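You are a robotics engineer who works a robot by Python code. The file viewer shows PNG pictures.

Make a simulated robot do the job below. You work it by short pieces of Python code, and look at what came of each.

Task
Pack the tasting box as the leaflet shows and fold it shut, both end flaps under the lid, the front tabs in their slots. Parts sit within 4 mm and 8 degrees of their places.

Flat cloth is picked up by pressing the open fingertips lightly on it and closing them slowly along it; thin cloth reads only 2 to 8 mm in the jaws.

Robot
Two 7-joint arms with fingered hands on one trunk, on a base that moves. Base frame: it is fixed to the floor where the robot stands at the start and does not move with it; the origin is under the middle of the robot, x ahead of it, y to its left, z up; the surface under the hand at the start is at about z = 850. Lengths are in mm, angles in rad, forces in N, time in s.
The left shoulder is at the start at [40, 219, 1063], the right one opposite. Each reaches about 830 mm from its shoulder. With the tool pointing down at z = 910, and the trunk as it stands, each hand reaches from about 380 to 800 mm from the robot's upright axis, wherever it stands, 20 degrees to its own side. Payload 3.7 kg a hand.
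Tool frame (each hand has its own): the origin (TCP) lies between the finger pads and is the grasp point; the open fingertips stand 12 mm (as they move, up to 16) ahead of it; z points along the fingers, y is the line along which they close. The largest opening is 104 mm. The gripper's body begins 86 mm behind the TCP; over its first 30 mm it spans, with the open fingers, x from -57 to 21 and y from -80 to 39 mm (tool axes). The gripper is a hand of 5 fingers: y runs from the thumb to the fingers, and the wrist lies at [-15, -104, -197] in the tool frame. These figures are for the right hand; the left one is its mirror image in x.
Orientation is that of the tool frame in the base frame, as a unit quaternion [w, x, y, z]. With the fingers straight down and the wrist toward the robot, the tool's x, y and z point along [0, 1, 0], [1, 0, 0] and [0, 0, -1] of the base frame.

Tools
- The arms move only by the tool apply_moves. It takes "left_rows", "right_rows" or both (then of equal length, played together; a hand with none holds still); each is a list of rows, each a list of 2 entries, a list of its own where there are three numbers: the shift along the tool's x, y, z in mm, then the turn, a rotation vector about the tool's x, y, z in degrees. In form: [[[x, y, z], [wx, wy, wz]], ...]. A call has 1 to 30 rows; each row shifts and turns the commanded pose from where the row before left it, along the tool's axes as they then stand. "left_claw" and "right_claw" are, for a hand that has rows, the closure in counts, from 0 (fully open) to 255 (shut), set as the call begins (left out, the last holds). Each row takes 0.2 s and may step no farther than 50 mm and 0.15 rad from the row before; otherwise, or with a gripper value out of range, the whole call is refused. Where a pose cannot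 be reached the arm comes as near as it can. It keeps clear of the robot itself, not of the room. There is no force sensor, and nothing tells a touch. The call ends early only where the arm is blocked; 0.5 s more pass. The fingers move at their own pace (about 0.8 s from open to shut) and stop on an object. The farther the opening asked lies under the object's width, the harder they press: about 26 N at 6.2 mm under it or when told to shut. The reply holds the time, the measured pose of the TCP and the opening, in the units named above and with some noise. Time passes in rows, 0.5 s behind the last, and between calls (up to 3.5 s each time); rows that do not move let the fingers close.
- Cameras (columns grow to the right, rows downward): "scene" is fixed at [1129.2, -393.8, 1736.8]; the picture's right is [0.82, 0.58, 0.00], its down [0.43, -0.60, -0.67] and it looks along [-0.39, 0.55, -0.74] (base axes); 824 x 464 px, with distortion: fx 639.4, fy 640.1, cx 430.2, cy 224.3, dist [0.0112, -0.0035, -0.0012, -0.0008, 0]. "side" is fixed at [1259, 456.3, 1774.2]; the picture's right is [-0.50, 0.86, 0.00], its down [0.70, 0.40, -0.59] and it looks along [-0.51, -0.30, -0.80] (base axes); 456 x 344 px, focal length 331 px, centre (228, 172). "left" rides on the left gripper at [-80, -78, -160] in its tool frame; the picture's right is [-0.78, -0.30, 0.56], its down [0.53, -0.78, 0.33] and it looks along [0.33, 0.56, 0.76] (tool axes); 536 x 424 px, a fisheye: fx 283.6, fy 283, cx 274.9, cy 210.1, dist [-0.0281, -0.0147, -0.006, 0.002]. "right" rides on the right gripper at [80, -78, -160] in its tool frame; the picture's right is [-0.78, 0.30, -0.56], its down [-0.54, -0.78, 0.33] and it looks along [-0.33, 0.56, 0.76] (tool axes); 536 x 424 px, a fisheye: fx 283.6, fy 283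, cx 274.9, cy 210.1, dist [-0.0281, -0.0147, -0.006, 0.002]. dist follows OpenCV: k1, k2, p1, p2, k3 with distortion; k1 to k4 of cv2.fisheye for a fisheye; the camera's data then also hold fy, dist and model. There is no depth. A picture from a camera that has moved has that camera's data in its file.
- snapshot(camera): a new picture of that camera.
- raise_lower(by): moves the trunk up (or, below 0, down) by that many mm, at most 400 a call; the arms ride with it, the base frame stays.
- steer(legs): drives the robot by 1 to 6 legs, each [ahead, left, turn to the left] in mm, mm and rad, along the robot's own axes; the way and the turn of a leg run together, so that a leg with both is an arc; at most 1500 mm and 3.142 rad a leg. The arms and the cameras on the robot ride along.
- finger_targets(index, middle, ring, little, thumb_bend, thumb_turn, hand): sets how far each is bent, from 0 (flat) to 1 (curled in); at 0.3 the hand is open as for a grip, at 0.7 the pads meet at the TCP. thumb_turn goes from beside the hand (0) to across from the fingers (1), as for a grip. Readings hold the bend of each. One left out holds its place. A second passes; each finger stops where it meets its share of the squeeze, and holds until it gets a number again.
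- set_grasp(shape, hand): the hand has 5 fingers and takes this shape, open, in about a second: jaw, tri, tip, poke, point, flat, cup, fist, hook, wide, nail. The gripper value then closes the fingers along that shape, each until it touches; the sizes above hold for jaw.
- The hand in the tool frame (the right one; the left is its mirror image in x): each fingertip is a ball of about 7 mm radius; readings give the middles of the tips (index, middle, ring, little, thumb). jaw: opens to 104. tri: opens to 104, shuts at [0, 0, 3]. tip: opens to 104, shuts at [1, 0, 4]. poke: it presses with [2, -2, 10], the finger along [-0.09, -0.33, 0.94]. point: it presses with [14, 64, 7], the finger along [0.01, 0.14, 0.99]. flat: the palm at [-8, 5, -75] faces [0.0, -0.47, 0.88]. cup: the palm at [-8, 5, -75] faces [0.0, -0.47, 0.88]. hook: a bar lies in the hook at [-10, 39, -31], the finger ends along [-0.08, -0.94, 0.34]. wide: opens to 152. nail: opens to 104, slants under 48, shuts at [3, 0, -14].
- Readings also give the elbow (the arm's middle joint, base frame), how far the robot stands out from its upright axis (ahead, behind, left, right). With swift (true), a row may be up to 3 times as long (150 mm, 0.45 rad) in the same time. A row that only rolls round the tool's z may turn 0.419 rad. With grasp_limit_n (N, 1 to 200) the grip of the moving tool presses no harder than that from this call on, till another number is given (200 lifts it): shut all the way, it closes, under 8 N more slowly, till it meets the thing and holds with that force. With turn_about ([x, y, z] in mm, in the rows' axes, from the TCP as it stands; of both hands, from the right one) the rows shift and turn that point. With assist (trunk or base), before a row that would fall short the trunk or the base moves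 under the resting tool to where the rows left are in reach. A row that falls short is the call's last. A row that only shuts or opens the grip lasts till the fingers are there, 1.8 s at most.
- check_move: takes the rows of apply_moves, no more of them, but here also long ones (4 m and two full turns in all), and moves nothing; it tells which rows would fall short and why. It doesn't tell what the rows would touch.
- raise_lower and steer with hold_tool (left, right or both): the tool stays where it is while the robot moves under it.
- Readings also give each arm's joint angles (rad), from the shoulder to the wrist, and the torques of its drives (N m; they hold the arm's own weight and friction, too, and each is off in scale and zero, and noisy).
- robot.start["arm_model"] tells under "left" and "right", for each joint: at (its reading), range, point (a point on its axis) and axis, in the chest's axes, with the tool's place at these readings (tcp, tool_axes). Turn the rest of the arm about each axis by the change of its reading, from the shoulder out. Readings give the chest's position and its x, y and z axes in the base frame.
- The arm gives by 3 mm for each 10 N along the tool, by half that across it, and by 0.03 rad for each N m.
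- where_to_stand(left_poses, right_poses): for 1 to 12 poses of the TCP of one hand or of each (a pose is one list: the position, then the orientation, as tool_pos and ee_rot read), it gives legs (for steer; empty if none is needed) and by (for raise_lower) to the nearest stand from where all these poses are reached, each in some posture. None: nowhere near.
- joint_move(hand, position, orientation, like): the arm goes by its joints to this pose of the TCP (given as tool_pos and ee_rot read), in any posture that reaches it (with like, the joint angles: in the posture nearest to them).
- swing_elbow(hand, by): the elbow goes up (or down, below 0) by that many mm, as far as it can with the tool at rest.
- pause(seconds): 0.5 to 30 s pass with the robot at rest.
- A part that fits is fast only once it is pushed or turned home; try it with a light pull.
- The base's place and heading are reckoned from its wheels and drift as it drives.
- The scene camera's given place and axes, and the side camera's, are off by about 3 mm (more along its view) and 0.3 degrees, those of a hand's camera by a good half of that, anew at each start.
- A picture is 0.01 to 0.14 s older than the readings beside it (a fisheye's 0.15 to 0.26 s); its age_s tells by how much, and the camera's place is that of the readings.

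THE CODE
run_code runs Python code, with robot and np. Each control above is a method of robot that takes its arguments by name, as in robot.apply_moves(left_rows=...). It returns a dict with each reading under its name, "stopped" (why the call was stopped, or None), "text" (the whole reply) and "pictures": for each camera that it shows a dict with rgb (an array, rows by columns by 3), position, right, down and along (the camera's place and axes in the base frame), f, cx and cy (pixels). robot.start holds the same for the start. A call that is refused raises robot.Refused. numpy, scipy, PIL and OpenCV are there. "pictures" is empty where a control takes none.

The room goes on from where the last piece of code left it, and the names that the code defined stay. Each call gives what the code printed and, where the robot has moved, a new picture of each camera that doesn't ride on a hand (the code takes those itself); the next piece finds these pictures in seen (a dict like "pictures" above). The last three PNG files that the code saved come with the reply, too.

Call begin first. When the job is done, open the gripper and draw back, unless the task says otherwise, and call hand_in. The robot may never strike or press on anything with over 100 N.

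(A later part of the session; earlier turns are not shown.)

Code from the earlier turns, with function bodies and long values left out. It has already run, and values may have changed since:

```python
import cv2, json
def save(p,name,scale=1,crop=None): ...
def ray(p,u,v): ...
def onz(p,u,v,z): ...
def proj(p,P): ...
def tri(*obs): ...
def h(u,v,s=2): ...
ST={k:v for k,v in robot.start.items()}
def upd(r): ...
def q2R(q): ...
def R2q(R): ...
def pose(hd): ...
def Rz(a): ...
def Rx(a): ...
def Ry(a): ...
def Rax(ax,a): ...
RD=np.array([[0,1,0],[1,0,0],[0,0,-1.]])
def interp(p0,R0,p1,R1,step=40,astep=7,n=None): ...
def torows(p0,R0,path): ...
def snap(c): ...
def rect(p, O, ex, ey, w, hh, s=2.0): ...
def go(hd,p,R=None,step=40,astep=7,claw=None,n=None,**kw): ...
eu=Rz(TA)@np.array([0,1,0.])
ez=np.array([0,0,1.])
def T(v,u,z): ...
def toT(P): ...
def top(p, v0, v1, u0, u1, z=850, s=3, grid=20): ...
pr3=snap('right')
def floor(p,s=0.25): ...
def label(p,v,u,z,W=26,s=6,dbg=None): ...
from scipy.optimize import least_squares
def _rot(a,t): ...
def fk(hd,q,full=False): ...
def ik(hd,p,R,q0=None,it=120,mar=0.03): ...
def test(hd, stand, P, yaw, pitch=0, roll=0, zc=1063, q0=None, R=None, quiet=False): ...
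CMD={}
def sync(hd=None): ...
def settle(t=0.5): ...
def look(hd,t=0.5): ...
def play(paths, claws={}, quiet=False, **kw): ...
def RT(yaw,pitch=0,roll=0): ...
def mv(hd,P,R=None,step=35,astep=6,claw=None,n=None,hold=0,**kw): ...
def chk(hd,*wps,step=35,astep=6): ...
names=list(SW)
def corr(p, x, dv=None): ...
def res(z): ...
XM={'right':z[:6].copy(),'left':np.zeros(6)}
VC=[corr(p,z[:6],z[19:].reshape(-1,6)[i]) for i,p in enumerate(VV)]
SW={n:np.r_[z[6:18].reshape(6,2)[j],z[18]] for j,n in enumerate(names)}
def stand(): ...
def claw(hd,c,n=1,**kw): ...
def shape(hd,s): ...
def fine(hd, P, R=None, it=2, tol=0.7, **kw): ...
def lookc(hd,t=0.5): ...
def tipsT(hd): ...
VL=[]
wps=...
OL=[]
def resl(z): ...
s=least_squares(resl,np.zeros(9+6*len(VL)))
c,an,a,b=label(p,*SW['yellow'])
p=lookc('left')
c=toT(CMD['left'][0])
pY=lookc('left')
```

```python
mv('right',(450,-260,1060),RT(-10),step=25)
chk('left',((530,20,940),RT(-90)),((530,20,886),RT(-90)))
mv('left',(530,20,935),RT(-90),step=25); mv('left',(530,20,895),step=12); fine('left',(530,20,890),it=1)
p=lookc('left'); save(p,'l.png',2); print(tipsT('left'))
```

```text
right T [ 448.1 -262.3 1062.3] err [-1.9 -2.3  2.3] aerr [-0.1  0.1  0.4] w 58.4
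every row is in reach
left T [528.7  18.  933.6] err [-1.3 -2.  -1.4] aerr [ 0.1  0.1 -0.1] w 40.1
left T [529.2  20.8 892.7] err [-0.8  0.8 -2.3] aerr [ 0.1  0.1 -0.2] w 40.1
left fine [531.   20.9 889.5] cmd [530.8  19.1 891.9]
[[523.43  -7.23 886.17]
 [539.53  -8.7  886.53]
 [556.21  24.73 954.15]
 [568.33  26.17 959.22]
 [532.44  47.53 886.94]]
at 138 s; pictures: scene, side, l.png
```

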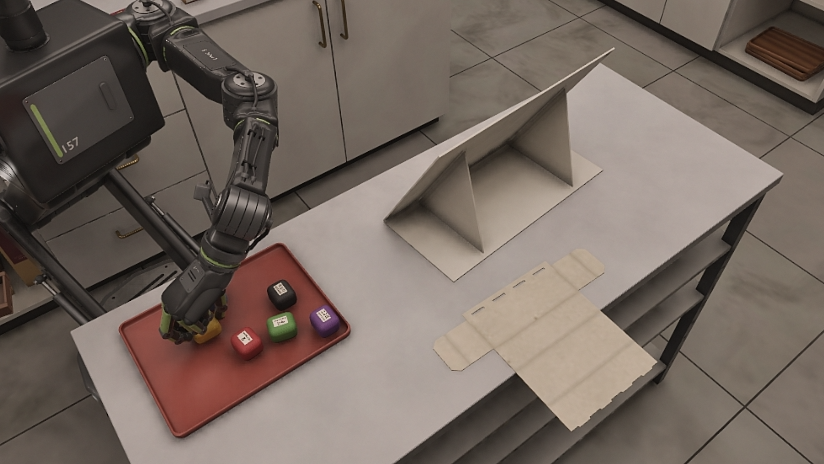

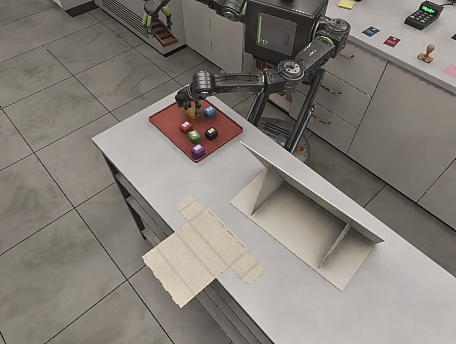

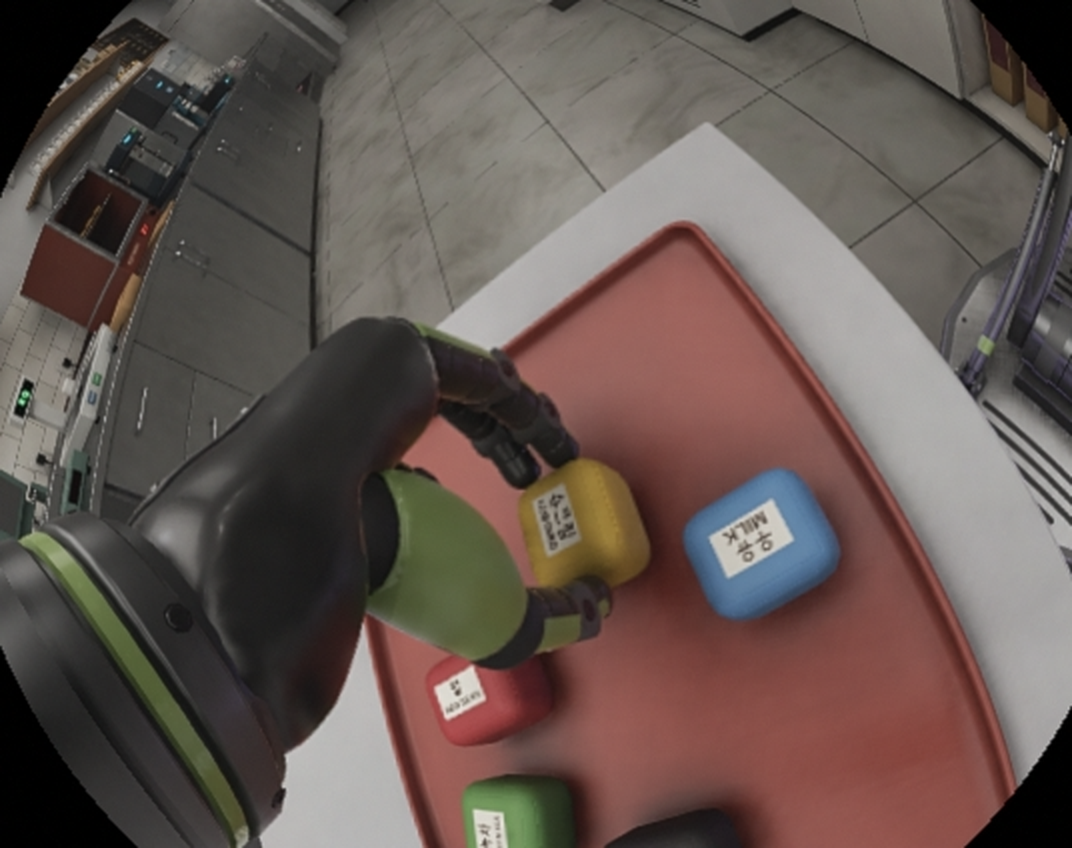

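```python
c=toT(CMD['left'][0]); mv('left',c+[0,0,-3.5],step=3); settle(); claw('left',105); settle()
p=lookc('left'); save(p,'l.png',2)
c,an,a,b=label(p,529,19,887.5); print(c,an,a,b); print(tipsT('left'))
save(top(p,470,600,-40,90,887.5,6,10),'t.png')
print(label(p,474,57,887.5))
```

```text
left T [529.6  18.8 887.5] err [-1.2 -0.3 -0.9] aerr [ 0.1  0.1 -0.2] w 40.1
[530.2   16.03 887.5 ] 87.10144 22.660845438639324 14.593120574951172
[[520.93 -19.25 883.56]
 [537.83 -19.71 883.82]
 [554.34  25.93 942.46]
 [566.75  25.77 950.13]
 [529.72  57.42 884.96]]
(array([476.  ,  54.08, 887.5 ]), np.float32(0.0), 22.833333333333332, 14.666666666666666)
at 142 s; pictures: scene, side, l.png, t.png
```

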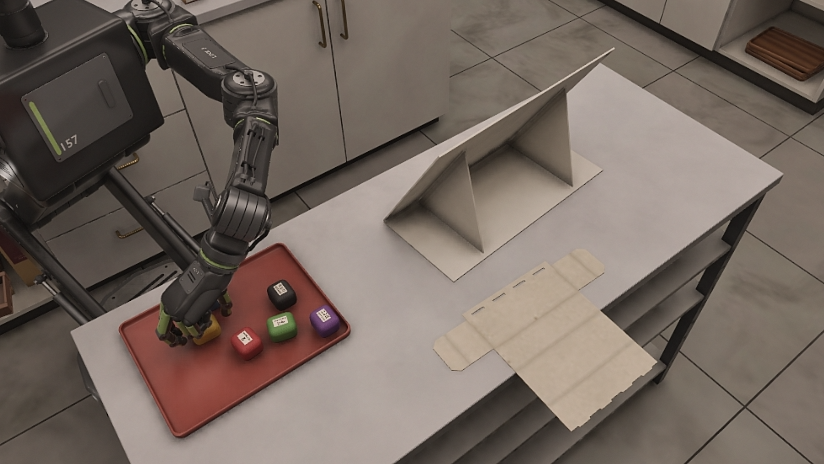

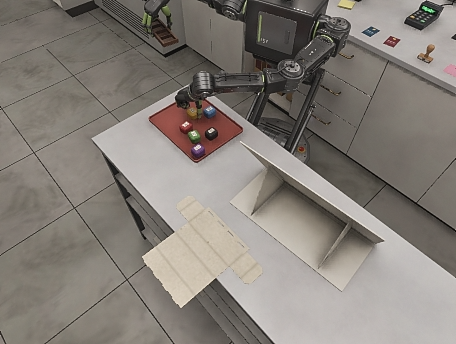

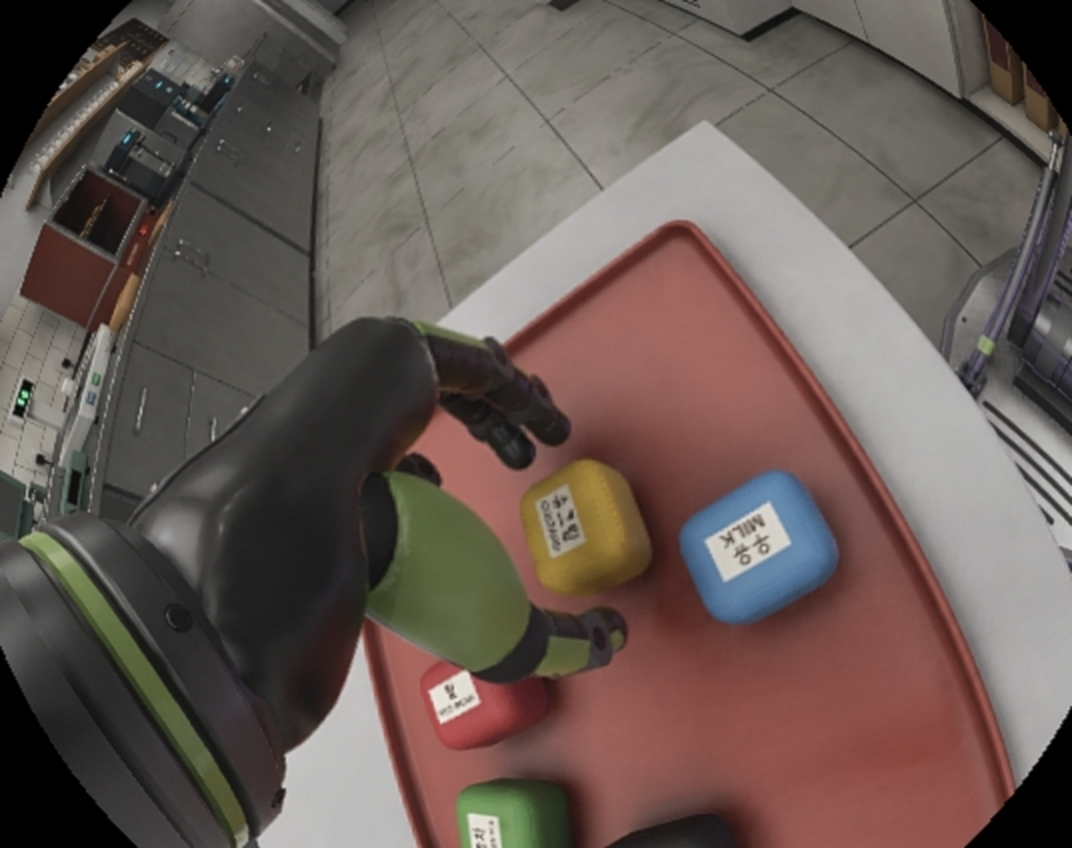

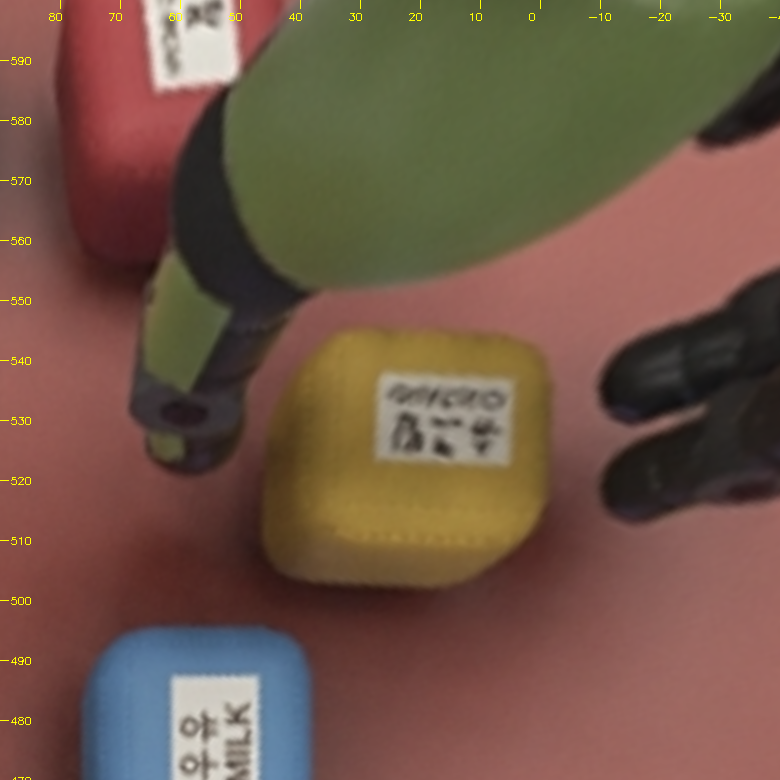

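```python
mv('left',(531.2,17,878),RT(-92.5),step=5); fine('left',(530.2,16.5,877.3),it=1)
claw('left',255,grasp_limit_n=8); settle(); print(ST['left_gripper_width'],tipsT('left'))
p=lookc('left'); print(label(p,530,16,887.5)); pYg=p
c=toT(CMD['left'][0]); mv('left',c+[0,0,24],step=8); mv('left',c+[0,0,100],step=22)
pY=lookc('left'); save(pY,'l2.png',2); print(ST['left_gripper_width'],ST['left_fingertips'])
def inhand(p,hd,dz=10.2):
    t=toT(p['tcp']); c,an,a,b=label(p,t[0],t[1],t[2]+dz); d=p['R'].T@(T(*c)-p['tcp'])
    yv=toT(p['R'][:,1]); ya=np.degrees(np.arctan2(yv[1],yv[0])); da=(an-ya+90)%180-90
    print('in hand: label at',d.round(1),'turn',round(da,1),'size',round(a,1),round(b,1)); return d,da
inhand(pYg,'left'); inhand(pY,'left')
```

```text
left T [530.3  14.3 877.2] err [-0.9 -2.7 -0.8] aerr [-0.2  0.  -0. ] w 61.4
left fine [532.   16.7 877.2] cmd [531.1  19.3 878. ]
39.1 [[523.71  -9.04 873.55]
 [538.46  -8.39 873.35]
 [557.3   22.13 939.6 ]
 [568.49  21.65 946.6 ]
 [534.33  45.34 873.74]]
(array([531. ,  18.9, 887.5]), np.float32(86.72952), 22.724833170572918, 14.7616335550944)
left T [529.7  16.7 899.8] err [-1.4 -2.6 -2.2] aerr [-0.2 -0.1 -0. ] w 38.9
left T [528.7  19.3 978.4] err [-2.5 -0.   0.4] aerr [-0.2  0.2 -0.1] w 38.5
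38.5 [[-9.1, 24.6, 3.7], [9.1, 24.5, 3.9], [25.6, -4.4, -66.1], [37.2, -4.8, -70.3], [1.1, -28.9, 3.4]]
in hand: label at [ -1.   -2.2 -10.2] turn -0.5 size 22.7 14.7
in hand: label at [  0.5   0.5 -10.2] turn -0.2 size 22.6 14.6
at 150 s; pictures: scene, side, l2.png
```

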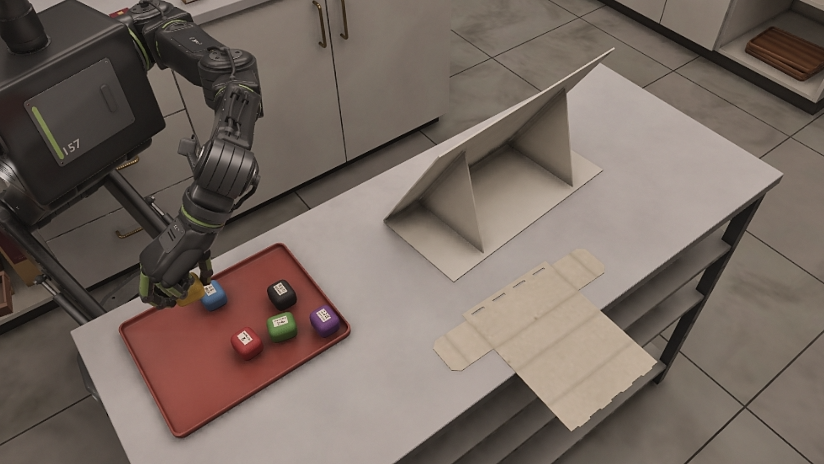

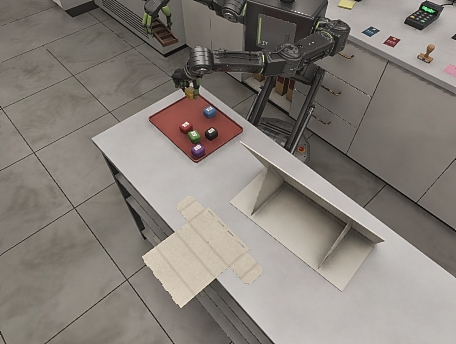

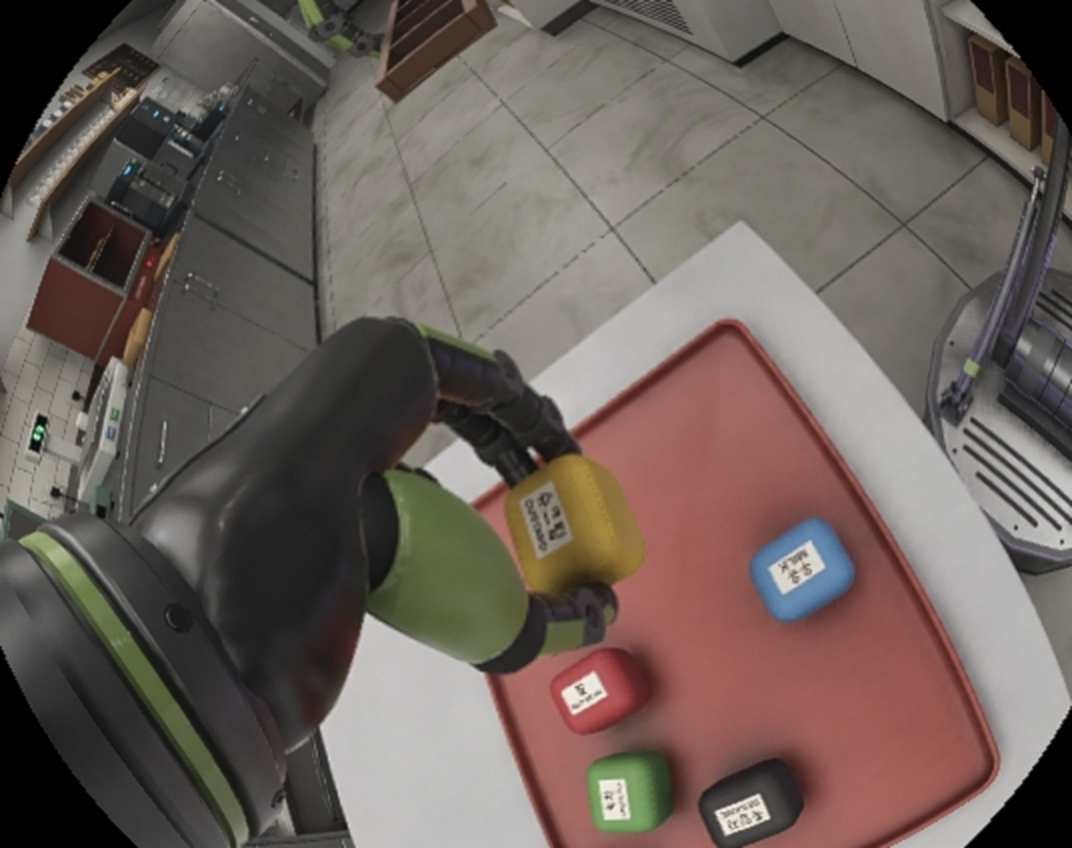

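```python
mv('left',(480,150,1040),RT(-50),step=25,astep=5)
mv('left',toT([400,220,1080]),RD,step=25,astep=5)
mv('right',toT([400,-230,1080]),RD,step=25,astep=5)
print(ST['stands out'],ST['left_elbow'],ST['right_elbow'])
def vert(p,v,u0,u1,z0,z1,s=0.6):
    im=rect(p,T(v,u1,z1),-eu,-ez,u1-u0,z1-z0,s).copy()
    for u in range(u0,u1,100):
        x=int((u1-u)*s); cv2.line(im,(x,0),(x,8),(255,255,0),1); cv2.putText(im,str(u),(x-12,20),cv2.FONT_HERSHEY_SIMPLEX,0.35,(255,255,0),1)
    for z_ in range(z0,z1,100):
        y=int((z1-z_)*s); cv2.line(im,(0,y),(8,y),(255,255,0),1); cv2.putText(im,str(z_),(10,y+4),cv2.FONT_HERSHEY_SIMPLEX,0.35,(255,255,0),1)
    return im
save(np.vstack([np.hstack([vert(VC[0],1720,-400,900,0,1000),vert(VC[2],1720,-400,900,0,1000)]),np.hstack([vert(pr3,1720,-400,900,0,1000),vert(corr(VL[1],XM['left']),1720,-400,900,0,1000)])]),'m.png')
```

```text
left T [ 478.8  148.6 1038.3] err [-1.2 -1.4 -1.7] aerr [-0.1  0.3 -0.1] w 38.5
left T [ 316.7  329.1 1079.2] err [ 1.4 -1.  -0.8] aerr [ 0.2  0.5 -0.2] w 37.8
right T [ 450.2 -100.6 1080.2] err [-0.5 -1.5  0.2] aerr [-0.2 -0.3  0.5] w 57.2
[467.0, 399.0, 549.0, 557.0] [162.7, 481.4, 1193.8] [144.9, -487.8, 1197.0]
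at 158 s; pictures: scene, side, m.png
```

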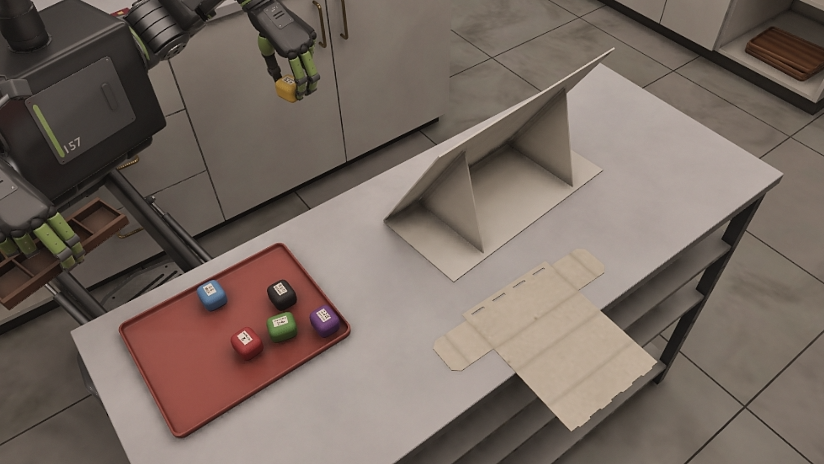

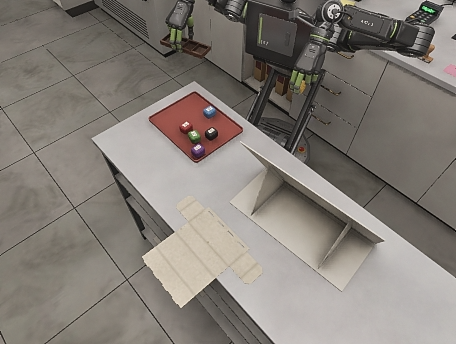

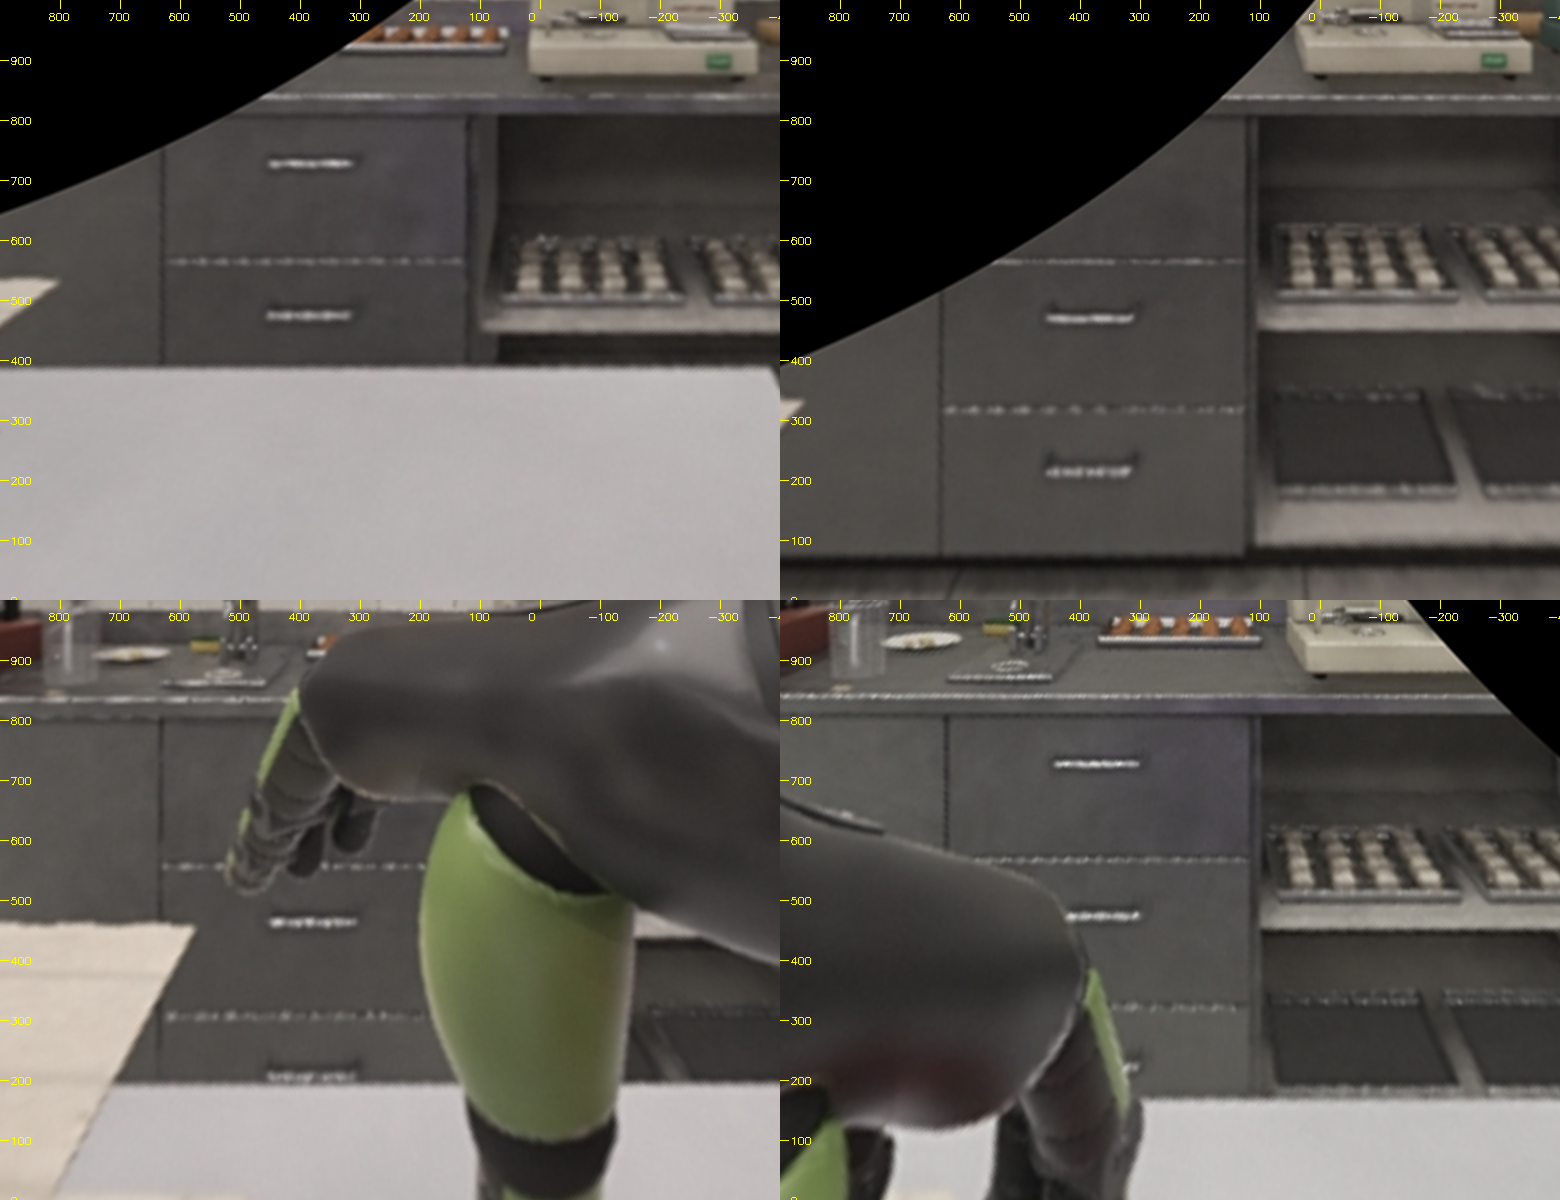

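```python
def steer(legs,**kw):
    r=upd(robot.steer(legs=legs,**kw)); settle(); sync(); print('stand',np.array(stand()).round(1),'w',ST['left_gripper_width'],ST['right_gripper_width']); return r
def goto_stand(v,u,hdg,**kw):
    s=stand(); d=Rz(-s[2])@np.array([v-s[0],u-s[1],0]); a=(hdg-s[2]+180)%360-180
    legs=[]
    if np.hypot(d[0],d[1])>3: legs.append([float(d[0]),float(d[1]),0])
    if abs(a)>0.3: legs.append([0,0,float(np.radians(a))])
    return steer(legs,**kw)
r=steer([[0,0,float(np.radians(-17.67))]])
r=goto_stand(20,-760,0); print(r['text'][:300])
save(np.hstack([snap('left')['rgb'],snap('right')['rgb']]),'m.png',1.5)
```

```text
stand [ 0.3 -1.  -0.3] w 38.0 57.2
stand [  11.8 -747.8   -0.3] w 38.0 57.2
clock: 164.6
left_tool_pos: [238.7, -632.2, 1079.7]
left_ee_rot: [0.0, 0.809, 0.588, -0.002]
left_gripper_width: 38.0
left_shape: tri
left_bend: [0.56, 0.56, 1.0, 1.0, 0.55, 1.0]
left_fingertips: [[-9.2, 24.6, 3.8], [8.2, 25.5, 4.3], [25.6, -4.4, -66.1], [37.2, -4.8, -70.3], [0.2, -28.5, 2.7]]
left_
at 165 s; pictures: scene, side, m.png
```

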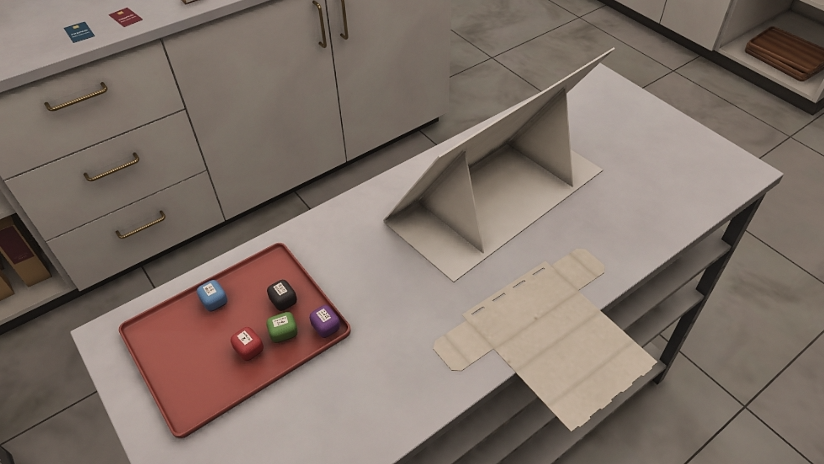

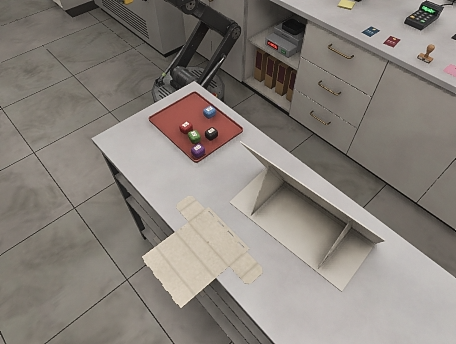

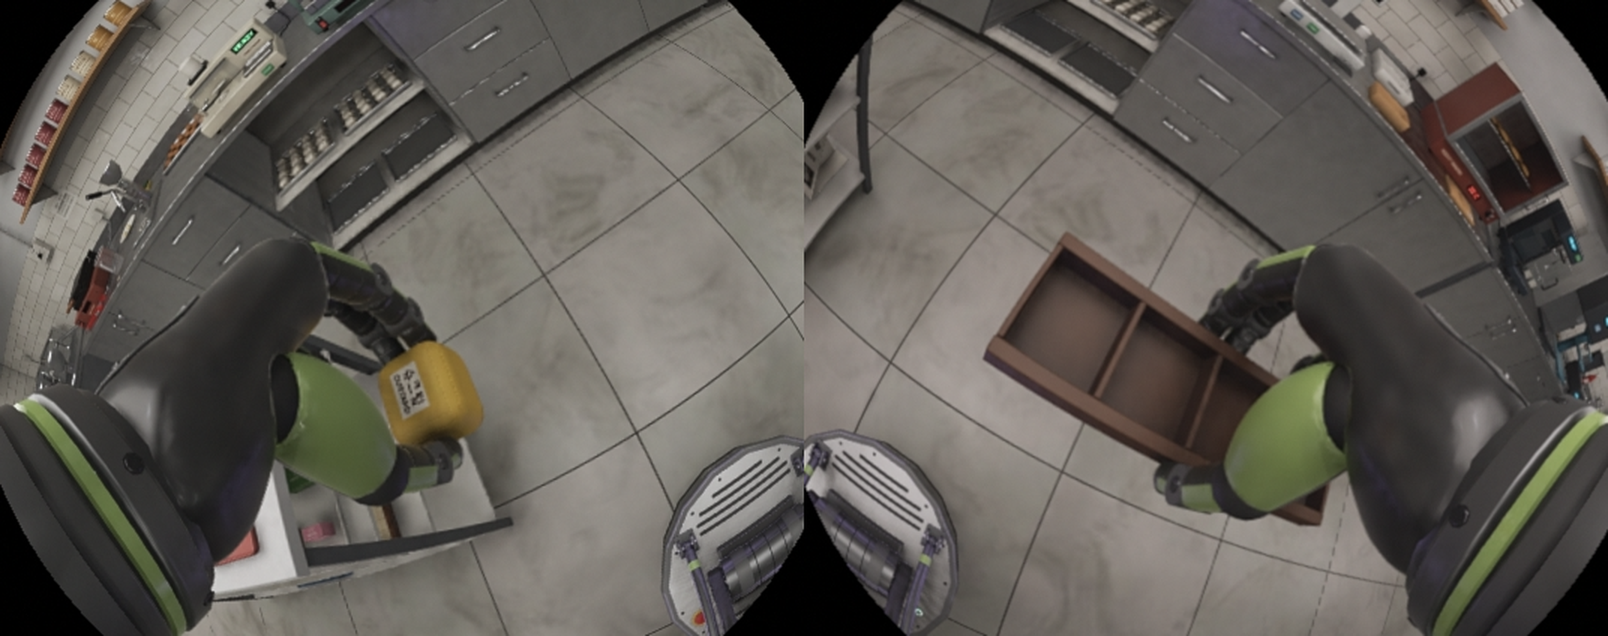

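```python
r=goto_stand(1000,-760,0)
r=steer([[0,0,1.57],[0,0,1.57]])
a=lookc('left'); b=lookc('right')
save(np.hstack([a['rgb'],b['rgb']]),'m.png',1.5)
save(top(b,300,1100,-500,400,850,1.2,50),'t.png')
```

```text
stand [ 995.5 -773.2   -1.6] w 38.0 57.6
stand [ 992.8 -773.9  175.5] w 37.8 58.1
at 181 s; pictures: scene, side, m.png, t.png
```

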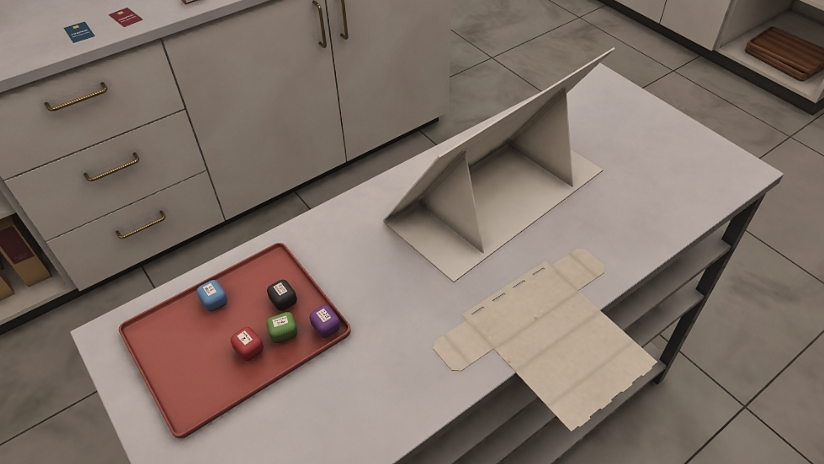

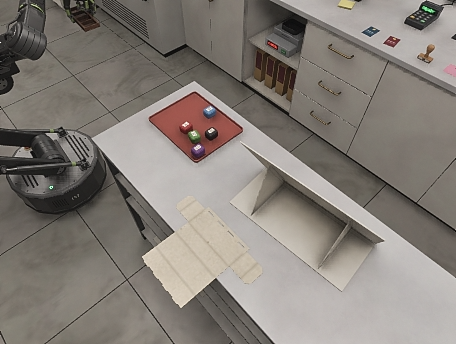

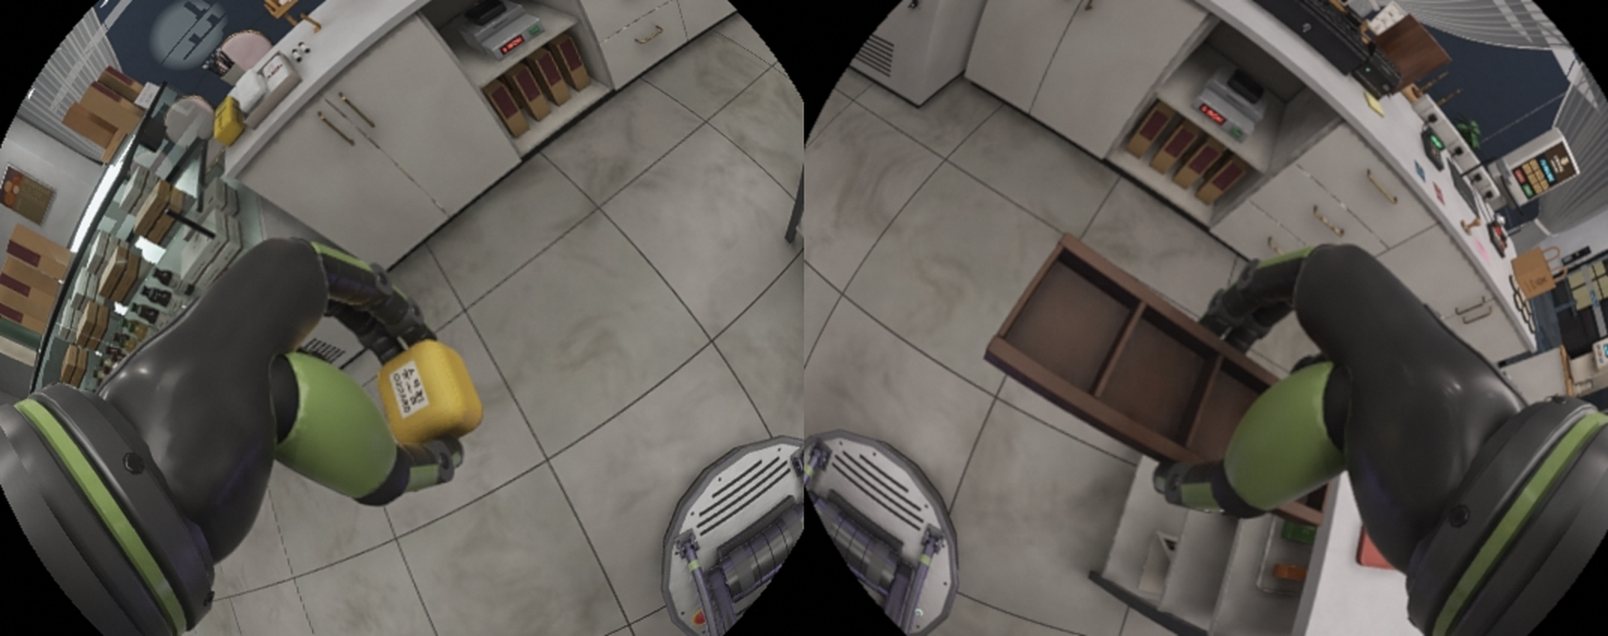

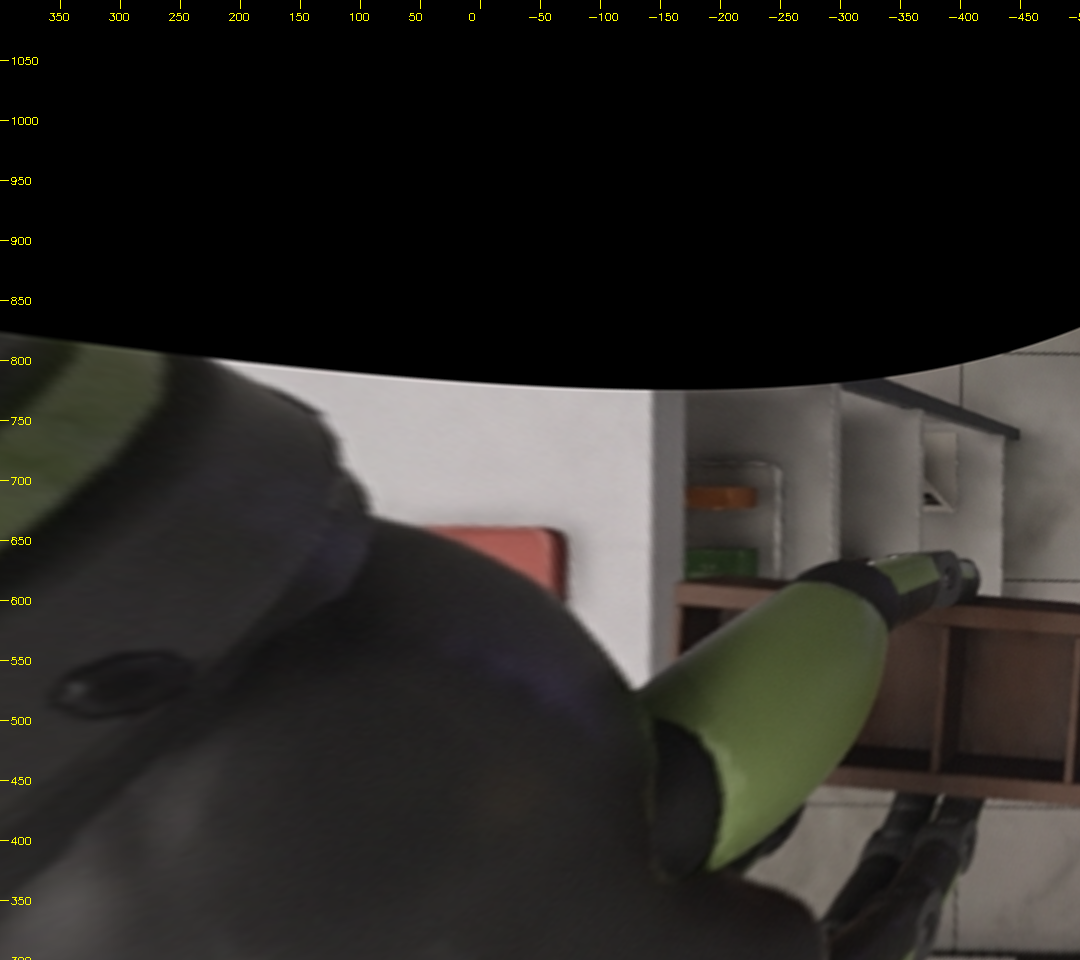

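```python
r=goto_stand(992.8,-773.9,180)
r=goto_stand(1205,-520,180)
a=lookc('left'); b=lookc('right')
save(np.hstack([a['rgb'],b['rgb']]),'m.png',1.5)
save(np.hstack([floor(a),floor(snap('side'))]),'f.png')
```

```text
stand [ 999.5 -773.7  180.2] w 38.7 57.2
stand [1198.8 -514.9  180.6] w 38.7 57.2
at 187 s; pictures: scene, side, m.png, f.png
```

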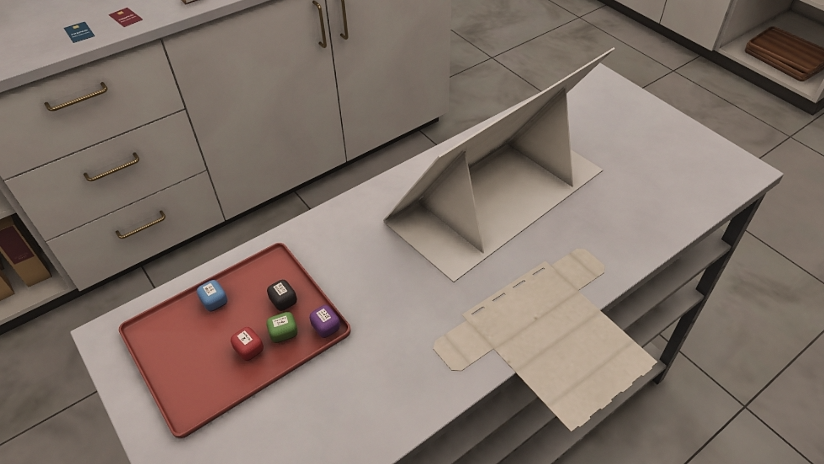

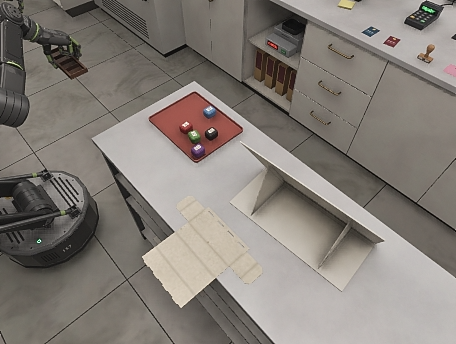

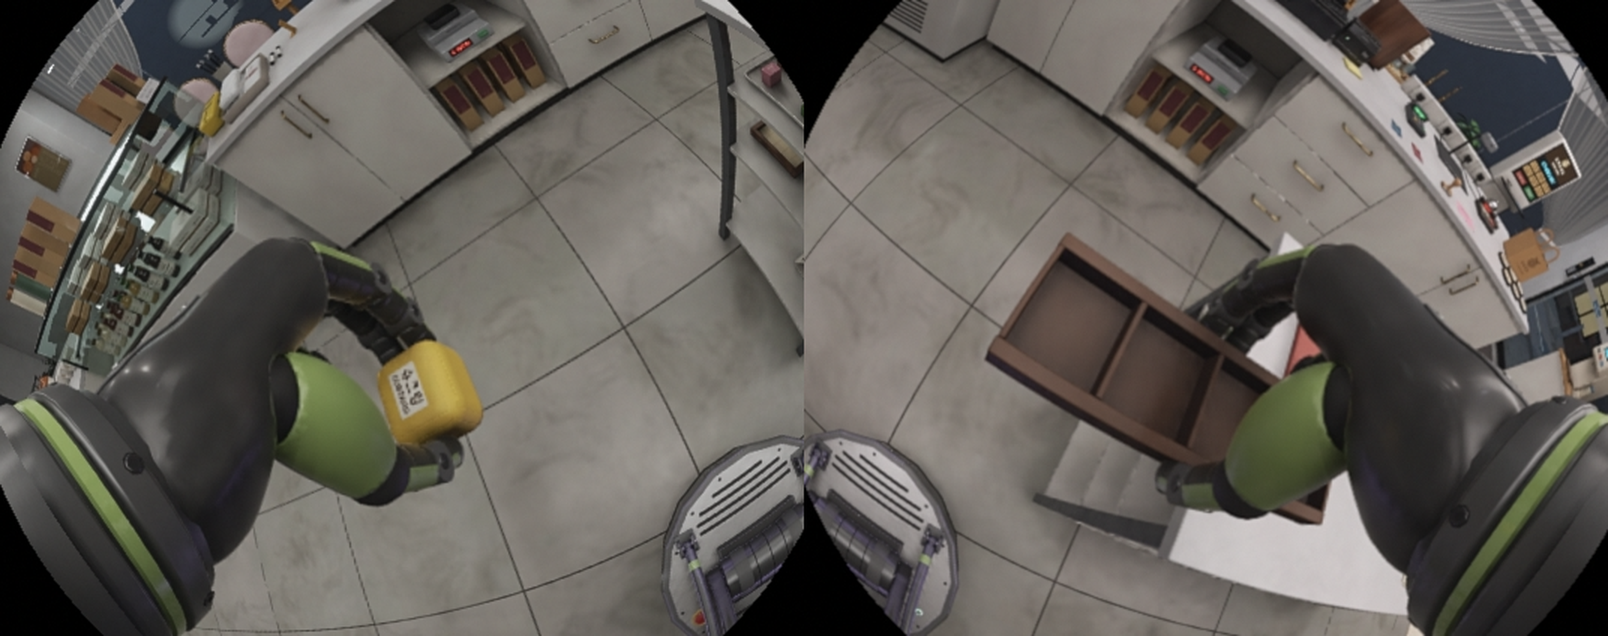

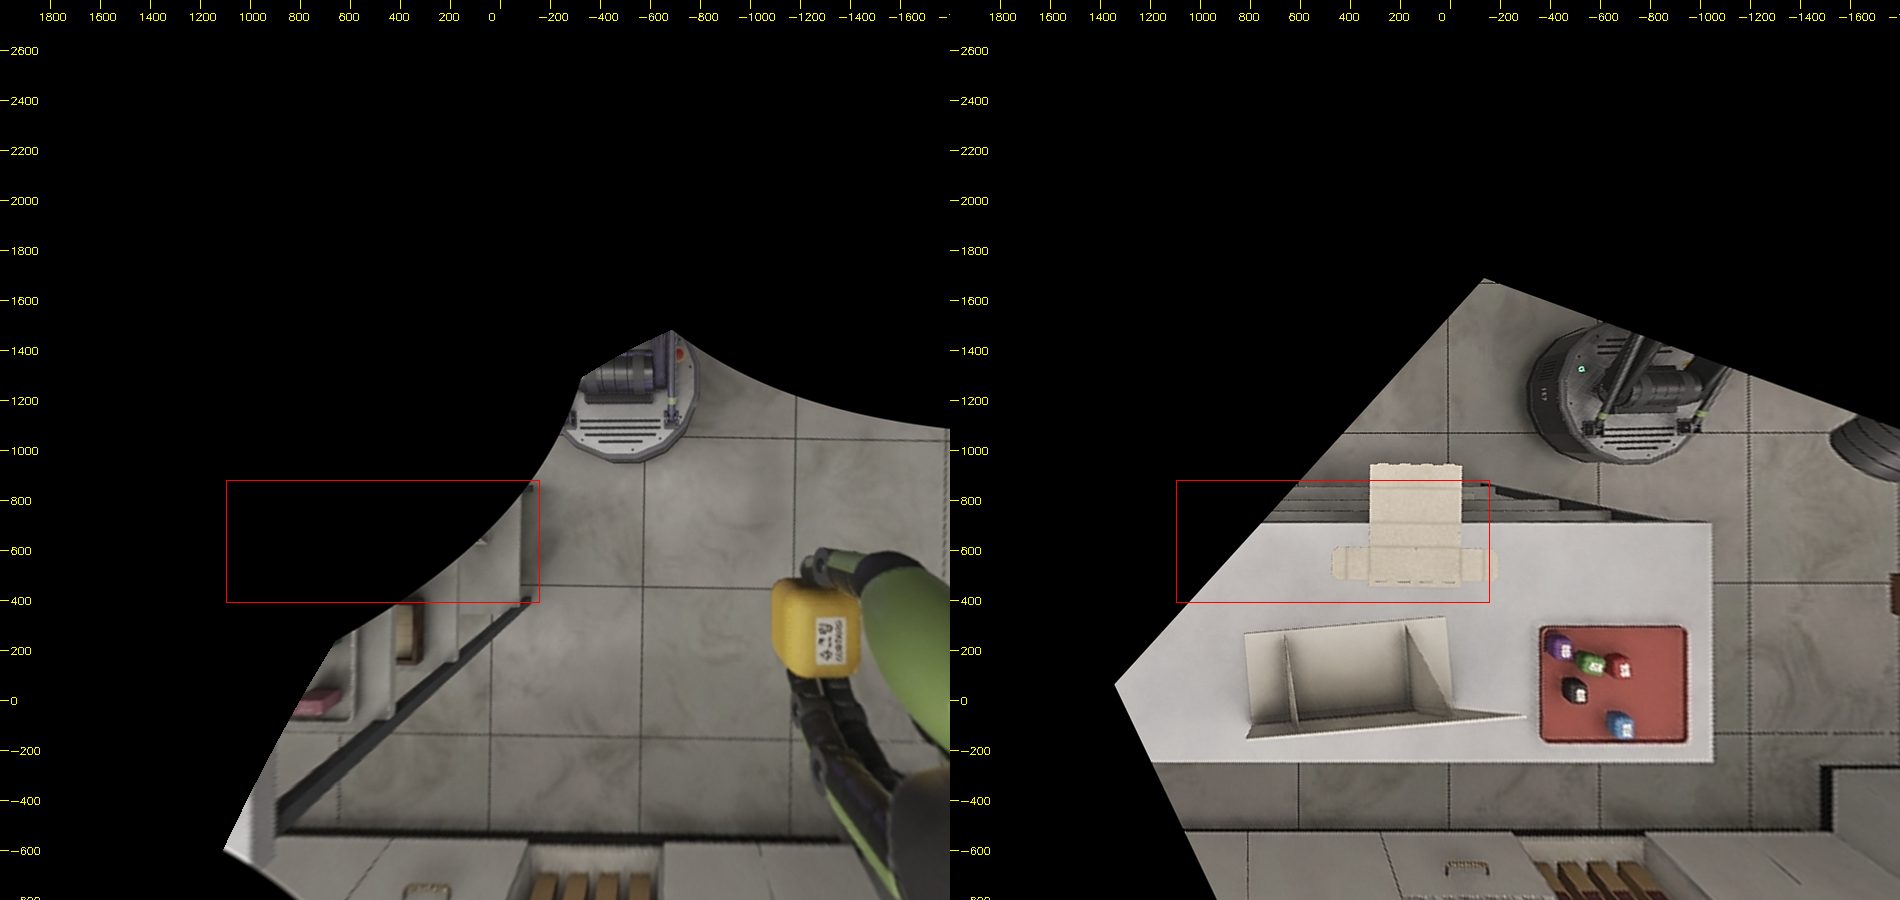

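```python
r=goto_stand(1208,-50,180.6)
a=lookc('left'); b=lookc('right')
save(np.hstack([a['rgb'],b['rgb']]),'m.png',1.5)
save(np.hstack([top(a,400,1100,-300,600,850,0.9,50),top(b,400,1100,-300,600,850,0.9,50)]),'f.png')
```

```text
stand [1212.7  -41.1  180.4] w 38.7 56.1
at 191 s; pictures: scene, side, m.png, f.png
```

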